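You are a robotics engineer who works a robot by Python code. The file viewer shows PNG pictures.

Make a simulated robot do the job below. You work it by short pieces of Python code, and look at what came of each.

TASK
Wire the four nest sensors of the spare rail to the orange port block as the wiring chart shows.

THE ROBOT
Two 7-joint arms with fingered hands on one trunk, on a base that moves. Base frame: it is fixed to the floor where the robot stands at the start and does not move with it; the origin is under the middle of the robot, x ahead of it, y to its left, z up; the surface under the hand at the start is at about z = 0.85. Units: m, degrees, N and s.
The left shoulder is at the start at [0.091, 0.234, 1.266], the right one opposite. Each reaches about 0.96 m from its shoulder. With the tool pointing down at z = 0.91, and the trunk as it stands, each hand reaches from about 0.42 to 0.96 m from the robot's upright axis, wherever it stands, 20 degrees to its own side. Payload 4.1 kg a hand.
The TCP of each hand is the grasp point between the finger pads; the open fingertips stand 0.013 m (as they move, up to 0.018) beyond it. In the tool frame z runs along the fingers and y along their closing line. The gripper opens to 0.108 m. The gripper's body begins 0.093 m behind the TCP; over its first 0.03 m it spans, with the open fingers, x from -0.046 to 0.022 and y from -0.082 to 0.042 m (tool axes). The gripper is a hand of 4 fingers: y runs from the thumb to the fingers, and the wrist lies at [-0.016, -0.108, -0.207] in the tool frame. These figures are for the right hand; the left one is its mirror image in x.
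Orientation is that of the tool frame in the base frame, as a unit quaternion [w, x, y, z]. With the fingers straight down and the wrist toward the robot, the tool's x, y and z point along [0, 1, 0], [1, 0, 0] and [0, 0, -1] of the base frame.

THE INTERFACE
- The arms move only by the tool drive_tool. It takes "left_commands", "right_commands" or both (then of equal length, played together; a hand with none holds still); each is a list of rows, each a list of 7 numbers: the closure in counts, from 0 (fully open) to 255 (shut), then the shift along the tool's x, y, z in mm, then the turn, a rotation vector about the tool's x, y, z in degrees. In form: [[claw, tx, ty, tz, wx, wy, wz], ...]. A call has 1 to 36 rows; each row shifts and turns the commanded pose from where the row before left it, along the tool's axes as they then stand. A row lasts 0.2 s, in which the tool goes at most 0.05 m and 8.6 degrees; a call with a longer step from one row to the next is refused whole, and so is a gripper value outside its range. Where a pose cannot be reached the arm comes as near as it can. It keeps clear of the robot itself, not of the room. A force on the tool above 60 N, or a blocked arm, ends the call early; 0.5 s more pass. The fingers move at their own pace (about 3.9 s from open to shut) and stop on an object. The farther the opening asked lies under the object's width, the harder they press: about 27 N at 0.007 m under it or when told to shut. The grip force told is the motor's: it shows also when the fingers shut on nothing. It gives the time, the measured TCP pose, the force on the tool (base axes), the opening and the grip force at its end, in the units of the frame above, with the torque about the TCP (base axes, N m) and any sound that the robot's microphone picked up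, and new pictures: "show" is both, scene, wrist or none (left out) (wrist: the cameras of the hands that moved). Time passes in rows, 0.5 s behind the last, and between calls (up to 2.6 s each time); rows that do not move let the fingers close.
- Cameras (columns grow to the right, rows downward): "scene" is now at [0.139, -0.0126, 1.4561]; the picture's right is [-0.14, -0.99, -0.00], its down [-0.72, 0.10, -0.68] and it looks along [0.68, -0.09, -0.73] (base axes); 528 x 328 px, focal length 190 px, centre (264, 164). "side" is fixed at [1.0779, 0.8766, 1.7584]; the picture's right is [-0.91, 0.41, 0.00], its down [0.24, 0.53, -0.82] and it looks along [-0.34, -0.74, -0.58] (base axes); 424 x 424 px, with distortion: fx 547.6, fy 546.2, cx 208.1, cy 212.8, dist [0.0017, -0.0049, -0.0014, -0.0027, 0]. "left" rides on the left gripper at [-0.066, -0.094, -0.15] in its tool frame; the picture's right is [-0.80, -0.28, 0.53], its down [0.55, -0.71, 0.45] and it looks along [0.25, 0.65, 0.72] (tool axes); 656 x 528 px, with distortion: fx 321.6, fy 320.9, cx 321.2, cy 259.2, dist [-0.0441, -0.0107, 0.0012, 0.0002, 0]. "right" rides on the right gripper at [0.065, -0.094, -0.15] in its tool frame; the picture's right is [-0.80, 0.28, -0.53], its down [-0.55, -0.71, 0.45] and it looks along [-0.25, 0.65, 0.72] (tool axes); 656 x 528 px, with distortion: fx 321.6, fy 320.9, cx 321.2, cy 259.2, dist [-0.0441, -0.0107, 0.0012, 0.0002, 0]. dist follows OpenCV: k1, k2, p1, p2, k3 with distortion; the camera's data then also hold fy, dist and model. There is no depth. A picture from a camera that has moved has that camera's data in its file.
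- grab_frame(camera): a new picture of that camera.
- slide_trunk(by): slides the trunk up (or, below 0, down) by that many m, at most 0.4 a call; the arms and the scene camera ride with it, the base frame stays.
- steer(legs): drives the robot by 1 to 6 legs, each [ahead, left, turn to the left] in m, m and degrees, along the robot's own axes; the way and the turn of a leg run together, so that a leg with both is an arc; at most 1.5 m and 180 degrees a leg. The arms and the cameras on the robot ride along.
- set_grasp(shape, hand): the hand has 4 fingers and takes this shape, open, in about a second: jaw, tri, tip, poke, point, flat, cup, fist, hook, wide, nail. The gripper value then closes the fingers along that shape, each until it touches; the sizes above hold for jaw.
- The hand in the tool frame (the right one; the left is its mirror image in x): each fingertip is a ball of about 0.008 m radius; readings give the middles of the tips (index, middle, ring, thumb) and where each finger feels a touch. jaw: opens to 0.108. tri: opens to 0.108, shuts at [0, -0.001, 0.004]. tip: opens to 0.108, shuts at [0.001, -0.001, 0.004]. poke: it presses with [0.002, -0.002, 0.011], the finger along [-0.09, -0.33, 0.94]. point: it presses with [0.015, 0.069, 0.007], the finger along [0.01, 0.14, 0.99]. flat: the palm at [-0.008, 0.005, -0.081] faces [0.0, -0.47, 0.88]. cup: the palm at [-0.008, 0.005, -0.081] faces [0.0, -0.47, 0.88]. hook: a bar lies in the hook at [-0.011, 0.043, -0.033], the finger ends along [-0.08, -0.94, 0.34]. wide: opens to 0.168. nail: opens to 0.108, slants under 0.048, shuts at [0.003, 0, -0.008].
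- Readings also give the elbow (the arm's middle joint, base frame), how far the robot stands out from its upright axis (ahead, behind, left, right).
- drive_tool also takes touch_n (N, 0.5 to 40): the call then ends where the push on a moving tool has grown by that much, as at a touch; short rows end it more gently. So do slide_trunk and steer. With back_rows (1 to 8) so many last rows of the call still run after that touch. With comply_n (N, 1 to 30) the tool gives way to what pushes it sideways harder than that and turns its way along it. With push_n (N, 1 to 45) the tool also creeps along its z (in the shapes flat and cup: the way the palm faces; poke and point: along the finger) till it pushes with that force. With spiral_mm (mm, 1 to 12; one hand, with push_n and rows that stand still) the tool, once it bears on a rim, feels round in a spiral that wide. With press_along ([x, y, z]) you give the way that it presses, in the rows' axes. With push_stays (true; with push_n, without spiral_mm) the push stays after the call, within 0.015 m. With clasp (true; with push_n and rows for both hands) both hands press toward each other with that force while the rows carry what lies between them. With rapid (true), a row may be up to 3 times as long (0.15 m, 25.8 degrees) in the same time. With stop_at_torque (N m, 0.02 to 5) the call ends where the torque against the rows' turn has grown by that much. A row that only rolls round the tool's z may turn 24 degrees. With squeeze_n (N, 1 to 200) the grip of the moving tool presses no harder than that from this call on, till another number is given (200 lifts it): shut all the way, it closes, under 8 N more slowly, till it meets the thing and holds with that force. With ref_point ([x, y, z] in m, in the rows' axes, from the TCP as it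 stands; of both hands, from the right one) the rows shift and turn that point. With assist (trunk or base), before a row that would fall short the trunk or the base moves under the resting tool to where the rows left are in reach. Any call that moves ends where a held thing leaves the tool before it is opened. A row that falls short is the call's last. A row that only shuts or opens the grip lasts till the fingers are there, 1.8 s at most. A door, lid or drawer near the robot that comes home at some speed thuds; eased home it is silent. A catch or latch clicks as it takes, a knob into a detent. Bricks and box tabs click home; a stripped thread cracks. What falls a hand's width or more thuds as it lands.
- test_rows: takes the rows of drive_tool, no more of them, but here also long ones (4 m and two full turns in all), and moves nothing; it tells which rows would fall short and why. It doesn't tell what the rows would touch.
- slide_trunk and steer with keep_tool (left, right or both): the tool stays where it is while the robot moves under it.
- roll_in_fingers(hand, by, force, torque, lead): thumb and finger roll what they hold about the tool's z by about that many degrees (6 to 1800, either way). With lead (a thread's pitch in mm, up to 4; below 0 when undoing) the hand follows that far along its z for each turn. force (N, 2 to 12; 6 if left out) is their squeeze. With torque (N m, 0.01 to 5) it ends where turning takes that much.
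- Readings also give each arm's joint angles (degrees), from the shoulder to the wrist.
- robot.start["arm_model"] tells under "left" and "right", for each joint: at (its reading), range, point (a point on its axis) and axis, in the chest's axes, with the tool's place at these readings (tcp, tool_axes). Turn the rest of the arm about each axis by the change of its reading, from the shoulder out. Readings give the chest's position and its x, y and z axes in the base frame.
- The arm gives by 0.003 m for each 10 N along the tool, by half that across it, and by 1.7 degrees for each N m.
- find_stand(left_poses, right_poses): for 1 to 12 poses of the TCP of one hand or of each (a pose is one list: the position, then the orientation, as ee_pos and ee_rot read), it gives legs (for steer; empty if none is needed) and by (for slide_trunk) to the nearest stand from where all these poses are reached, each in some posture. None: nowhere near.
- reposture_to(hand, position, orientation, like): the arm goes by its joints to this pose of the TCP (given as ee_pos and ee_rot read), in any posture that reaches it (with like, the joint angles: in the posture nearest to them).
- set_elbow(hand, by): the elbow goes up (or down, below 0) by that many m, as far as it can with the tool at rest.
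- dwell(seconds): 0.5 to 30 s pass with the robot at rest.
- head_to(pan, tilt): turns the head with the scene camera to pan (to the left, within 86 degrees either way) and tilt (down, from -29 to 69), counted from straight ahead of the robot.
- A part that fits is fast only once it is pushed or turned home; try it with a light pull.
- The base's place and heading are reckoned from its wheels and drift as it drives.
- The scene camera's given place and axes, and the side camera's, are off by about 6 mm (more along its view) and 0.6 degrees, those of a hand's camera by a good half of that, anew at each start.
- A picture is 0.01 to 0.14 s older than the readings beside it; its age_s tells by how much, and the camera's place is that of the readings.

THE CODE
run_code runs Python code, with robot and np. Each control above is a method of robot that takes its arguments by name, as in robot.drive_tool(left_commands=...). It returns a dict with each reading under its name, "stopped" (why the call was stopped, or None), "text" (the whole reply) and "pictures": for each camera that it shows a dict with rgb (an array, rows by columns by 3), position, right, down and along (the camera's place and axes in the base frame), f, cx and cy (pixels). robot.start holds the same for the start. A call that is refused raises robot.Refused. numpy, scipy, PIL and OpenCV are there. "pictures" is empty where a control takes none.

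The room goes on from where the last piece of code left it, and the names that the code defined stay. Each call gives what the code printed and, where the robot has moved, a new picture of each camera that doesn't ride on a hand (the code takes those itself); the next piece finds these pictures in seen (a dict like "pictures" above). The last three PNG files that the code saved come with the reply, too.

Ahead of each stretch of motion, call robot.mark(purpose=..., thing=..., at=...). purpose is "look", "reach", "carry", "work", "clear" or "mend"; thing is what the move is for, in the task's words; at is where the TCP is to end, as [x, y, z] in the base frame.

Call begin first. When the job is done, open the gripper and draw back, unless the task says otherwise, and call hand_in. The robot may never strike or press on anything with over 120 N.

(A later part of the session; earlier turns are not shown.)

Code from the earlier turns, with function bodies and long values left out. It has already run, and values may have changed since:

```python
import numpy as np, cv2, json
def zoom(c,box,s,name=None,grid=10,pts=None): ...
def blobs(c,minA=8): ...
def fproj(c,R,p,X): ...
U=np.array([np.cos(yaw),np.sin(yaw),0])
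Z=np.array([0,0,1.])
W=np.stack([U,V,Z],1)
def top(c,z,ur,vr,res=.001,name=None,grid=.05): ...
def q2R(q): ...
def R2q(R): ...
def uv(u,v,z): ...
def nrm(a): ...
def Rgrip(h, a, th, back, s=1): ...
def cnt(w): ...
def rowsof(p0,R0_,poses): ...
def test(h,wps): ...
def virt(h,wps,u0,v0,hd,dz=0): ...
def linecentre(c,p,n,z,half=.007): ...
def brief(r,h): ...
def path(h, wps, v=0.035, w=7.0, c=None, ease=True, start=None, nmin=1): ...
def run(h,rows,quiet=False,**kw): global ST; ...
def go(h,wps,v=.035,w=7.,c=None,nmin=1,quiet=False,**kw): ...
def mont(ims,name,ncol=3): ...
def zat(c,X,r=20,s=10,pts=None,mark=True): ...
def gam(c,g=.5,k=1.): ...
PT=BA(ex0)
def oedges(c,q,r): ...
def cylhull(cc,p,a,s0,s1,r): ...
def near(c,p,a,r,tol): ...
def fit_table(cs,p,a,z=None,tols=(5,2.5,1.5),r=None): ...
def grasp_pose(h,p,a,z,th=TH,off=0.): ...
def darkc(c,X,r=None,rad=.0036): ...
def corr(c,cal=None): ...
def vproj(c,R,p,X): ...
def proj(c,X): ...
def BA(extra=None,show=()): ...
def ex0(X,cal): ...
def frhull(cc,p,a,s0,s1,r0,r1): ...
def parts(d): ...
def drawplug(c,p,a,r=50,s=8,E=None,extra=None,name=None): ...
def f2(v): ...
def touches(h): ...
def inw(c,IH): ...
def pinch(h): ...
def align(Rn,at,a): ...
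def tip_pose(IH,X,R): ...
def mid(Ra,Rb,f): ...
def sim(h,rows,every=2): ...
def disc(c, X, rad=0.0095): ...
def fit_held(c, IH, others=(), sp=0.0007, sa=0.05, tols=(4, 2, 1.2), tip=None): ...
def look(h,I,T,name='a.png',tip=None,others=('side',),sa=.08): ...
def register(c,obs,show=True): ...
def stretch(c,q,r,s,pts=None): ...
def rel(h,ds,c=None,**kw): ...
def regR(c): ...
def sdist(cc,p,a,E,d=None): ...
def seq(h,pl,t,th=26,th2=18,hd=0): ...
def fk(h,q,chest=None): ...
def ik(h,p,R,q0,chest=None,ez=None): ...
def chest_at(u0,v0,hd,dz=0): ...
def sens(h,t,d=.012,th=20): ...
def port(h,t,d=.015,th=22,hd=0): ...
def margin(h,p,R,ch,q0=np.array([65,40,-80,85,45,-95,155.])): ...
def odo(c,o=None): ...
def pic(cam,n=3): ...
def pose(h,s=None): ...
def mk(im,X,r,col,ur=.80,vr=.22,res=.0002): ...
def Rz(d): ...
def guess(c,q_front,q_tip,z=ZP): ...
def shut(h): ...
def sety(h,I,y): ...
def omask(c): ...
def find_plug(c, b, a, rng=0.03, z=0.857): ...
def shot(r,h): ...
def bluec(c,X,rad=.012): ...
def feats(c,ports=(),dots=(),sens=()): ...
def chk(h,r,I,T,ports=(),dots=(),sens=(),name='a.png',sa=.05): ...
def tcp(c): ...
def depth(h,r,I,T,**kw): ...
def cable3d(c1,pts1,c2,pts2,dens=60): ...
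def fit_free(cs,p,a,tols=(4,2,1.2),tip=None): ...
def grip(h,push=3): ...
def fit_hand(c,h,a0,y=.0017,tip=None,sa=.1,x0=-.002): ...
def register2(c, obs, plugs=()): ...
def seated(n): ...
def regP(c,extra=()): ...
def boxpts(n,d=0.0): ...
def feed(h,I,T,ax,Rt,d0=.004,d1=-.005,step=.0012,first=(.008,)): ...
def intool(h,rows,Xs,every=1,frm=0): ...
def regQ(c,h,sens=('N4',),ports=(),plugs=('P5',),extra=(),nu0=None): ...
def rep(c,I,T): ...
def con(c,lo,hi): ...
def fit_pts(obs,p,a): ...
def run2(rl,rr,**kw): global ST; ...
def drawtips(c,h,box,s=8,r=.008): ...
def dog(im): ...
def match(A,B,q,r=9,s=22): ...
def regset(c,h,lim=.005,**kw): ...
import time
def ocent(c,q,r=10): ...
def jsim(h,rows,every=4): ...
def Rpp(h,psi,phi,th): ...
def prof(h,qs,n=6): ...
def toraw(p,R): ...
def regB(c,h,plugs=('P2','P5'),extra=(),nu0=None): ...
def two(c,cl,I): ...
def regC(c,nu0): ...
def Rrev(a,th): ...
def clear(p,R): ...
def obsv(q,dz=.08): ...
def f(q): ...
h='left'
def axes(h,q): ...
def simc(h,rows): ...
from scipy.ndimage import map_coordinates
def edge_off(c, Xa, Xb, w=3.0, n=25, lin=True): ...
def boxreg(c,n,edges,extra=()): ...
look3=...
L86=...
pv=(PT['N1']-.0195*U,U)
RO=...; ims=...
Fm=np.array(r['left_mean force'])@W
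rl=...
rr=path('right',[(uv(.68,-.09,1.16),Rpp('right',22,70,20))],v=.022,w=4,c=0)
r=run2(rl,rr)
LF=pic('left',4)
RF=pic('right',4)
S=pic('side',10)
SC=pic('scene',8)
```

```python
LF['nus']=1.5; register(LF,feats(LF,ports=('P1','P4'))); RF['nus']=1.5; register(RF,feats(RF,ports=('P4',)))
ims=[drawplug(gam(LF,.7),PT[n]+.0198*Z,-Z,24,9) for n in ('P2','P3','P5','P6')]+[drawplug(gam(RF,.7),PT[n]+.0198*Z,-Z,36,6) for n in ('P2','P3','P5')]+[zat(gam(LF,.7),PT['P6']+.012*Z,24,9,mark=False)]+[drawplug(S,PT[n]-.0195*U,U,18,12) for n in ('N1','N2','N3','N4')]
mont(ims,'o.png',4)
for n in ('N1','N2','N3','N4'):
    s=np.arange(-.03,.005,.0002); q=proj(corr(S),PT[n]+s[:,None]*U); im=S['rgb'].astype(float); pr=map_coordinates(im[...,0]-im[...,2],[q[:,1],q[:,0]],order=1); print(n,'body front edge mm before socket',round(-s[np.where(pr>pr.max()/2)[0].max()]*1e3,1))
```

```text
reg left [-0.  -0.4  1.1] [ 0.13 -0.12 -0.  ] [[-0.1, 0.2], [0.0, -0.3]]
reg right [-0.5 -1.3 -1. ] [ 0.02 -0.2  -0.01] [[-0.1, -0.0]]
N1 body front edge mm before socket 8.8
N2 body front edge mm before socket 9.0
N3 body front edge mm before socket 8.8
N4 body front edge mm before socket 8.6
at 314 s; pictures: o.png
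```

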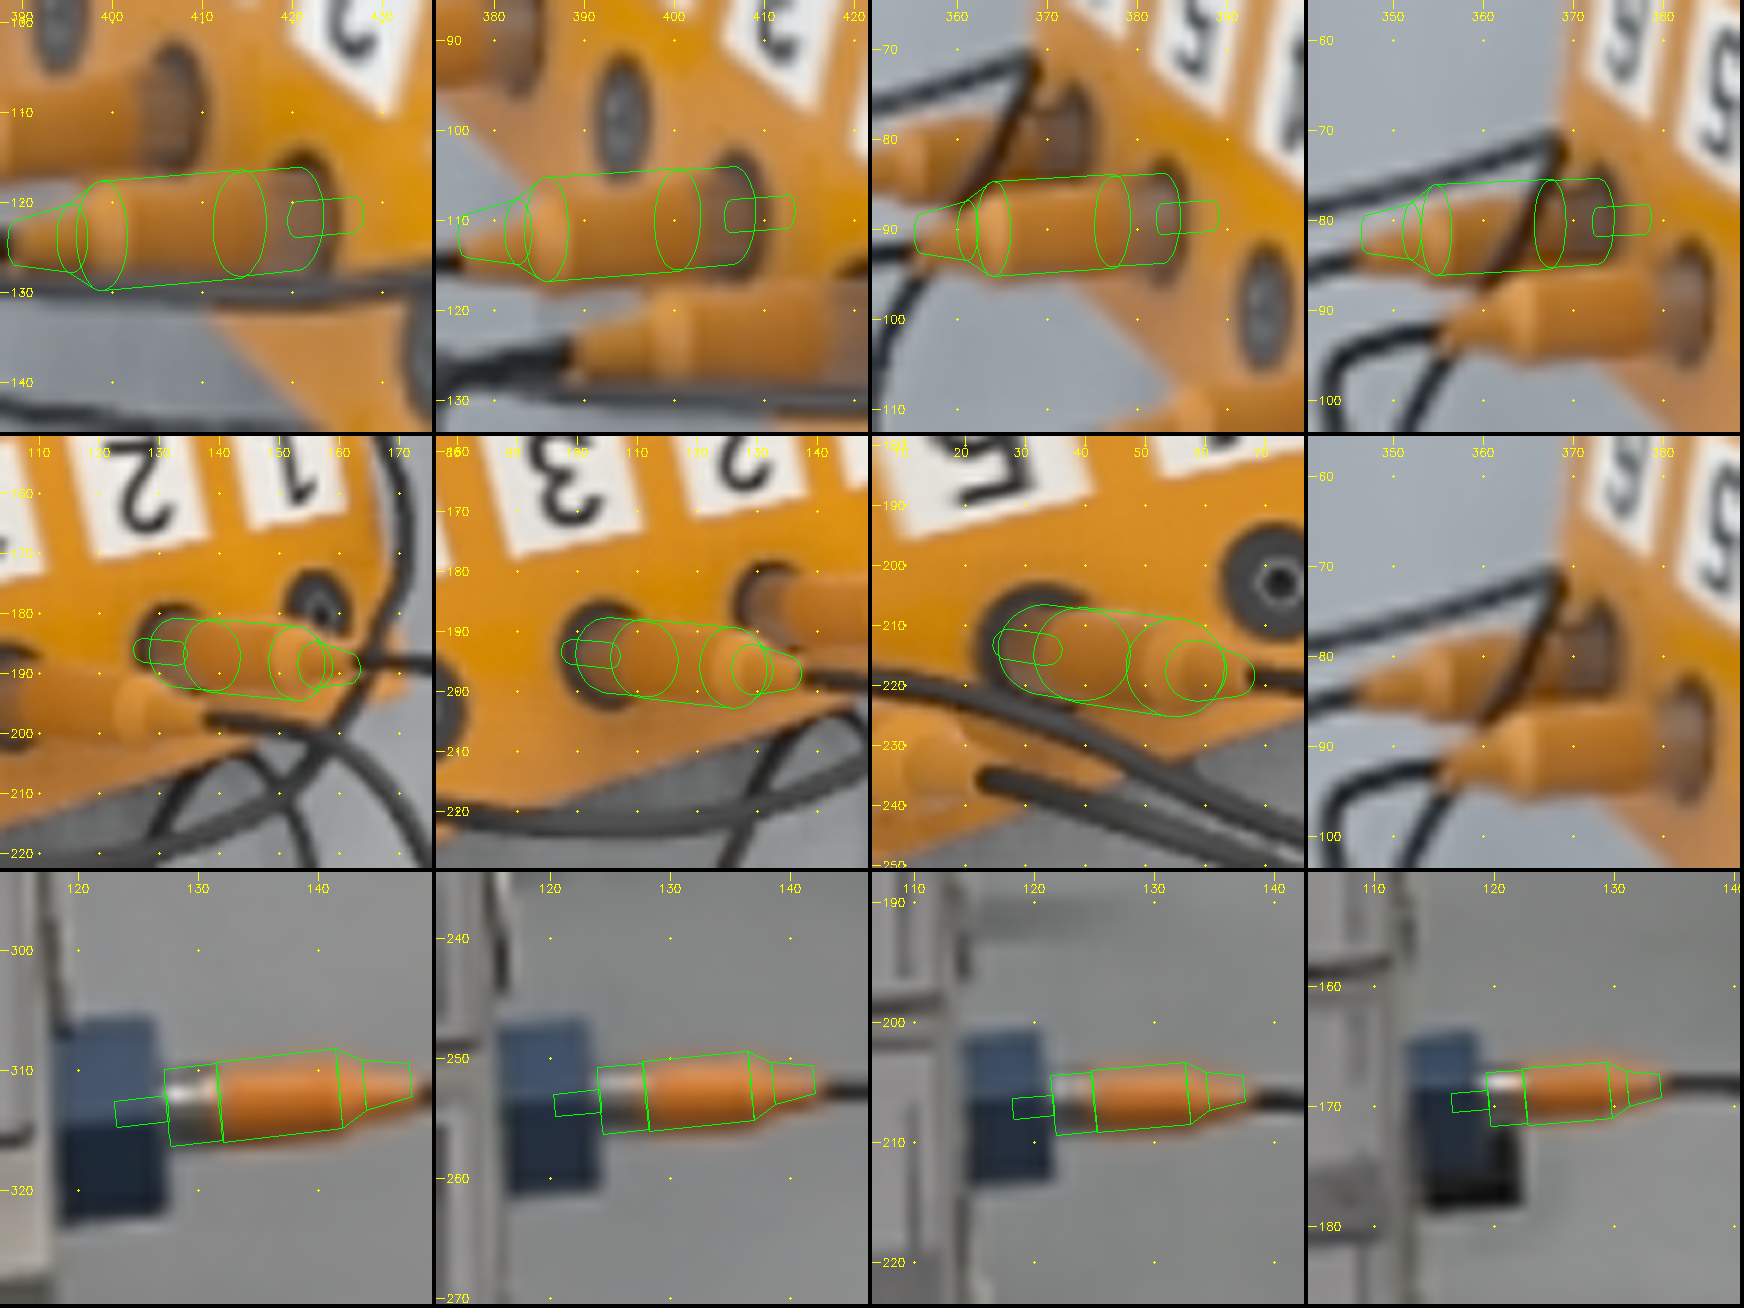

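View /workdir/runs/start0/o.png

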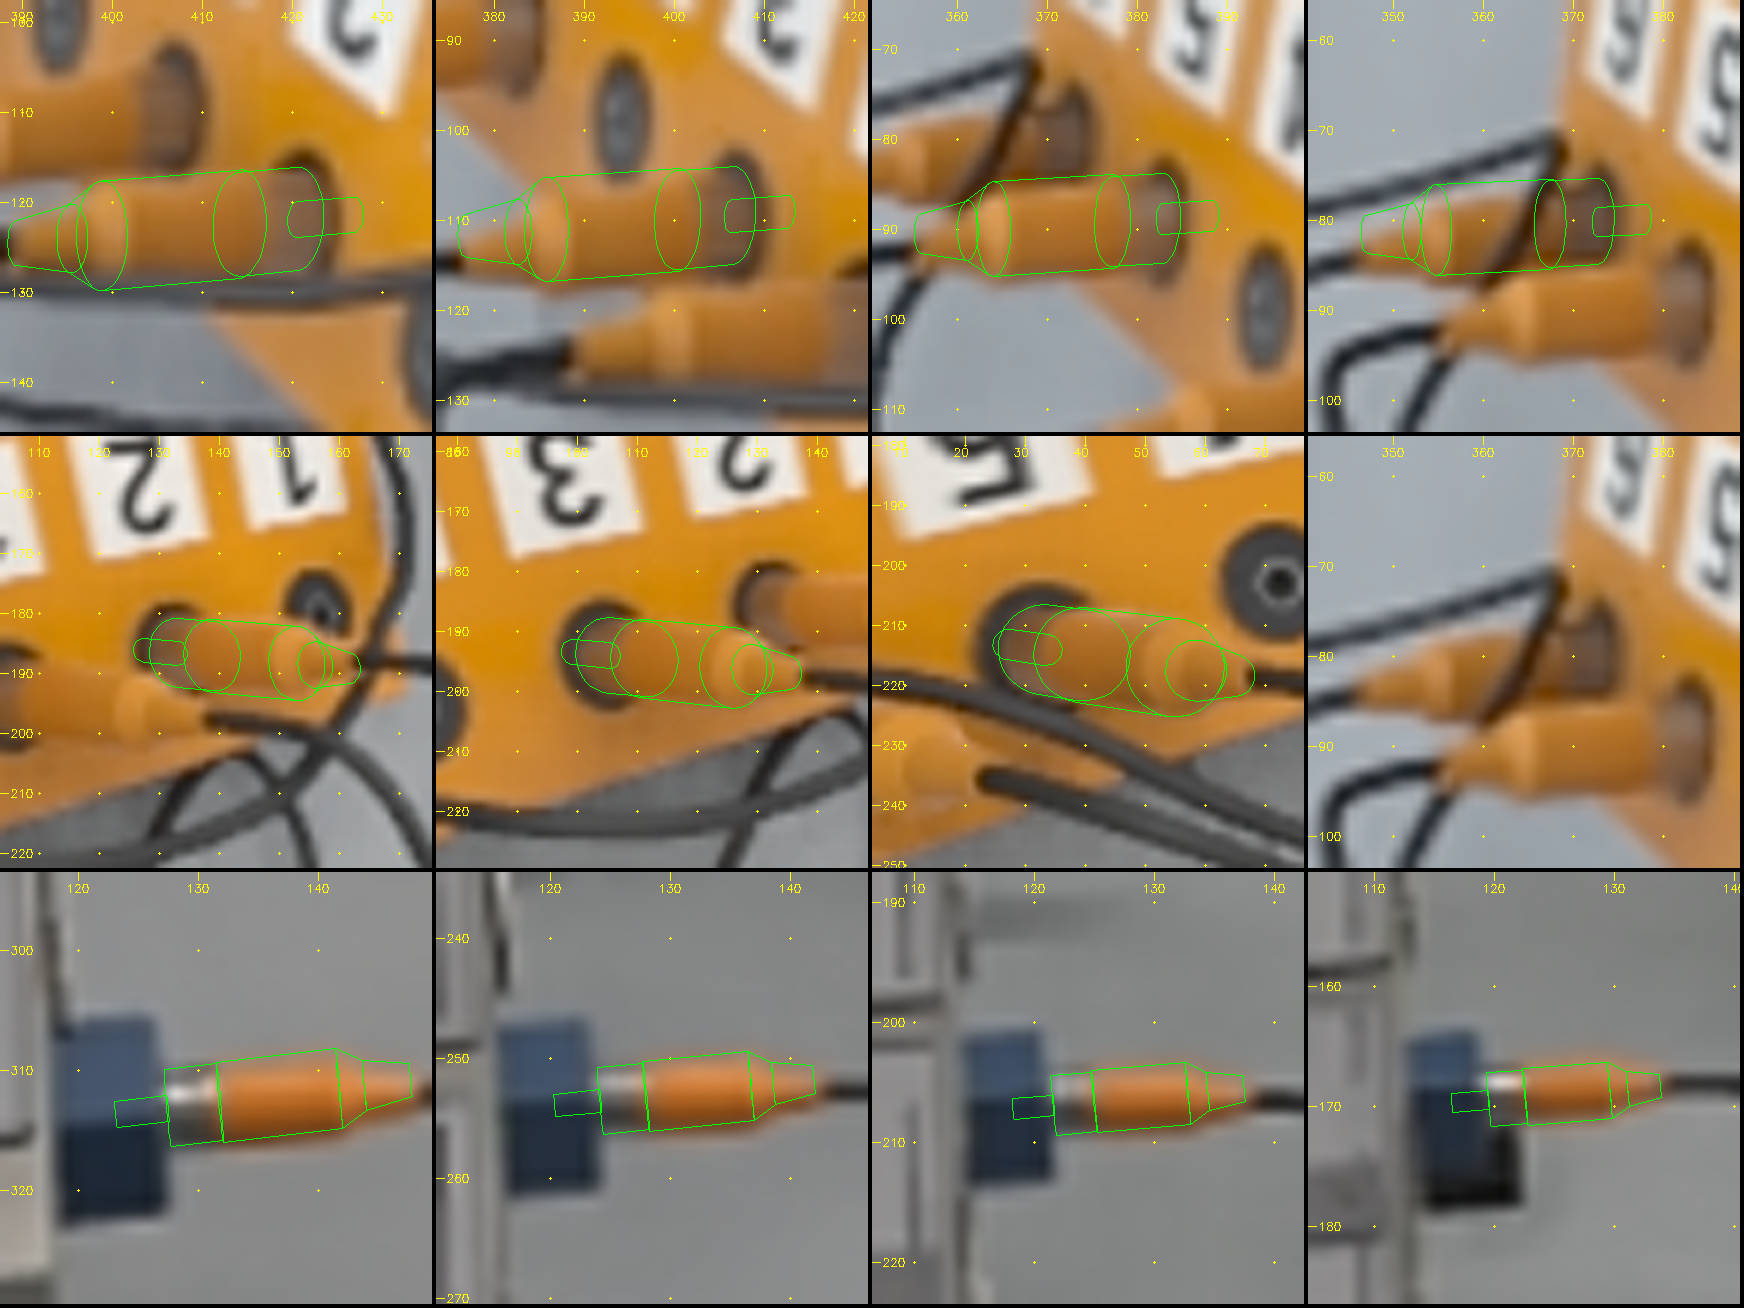

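Request:
hand_in()

```text
Handed in.
```

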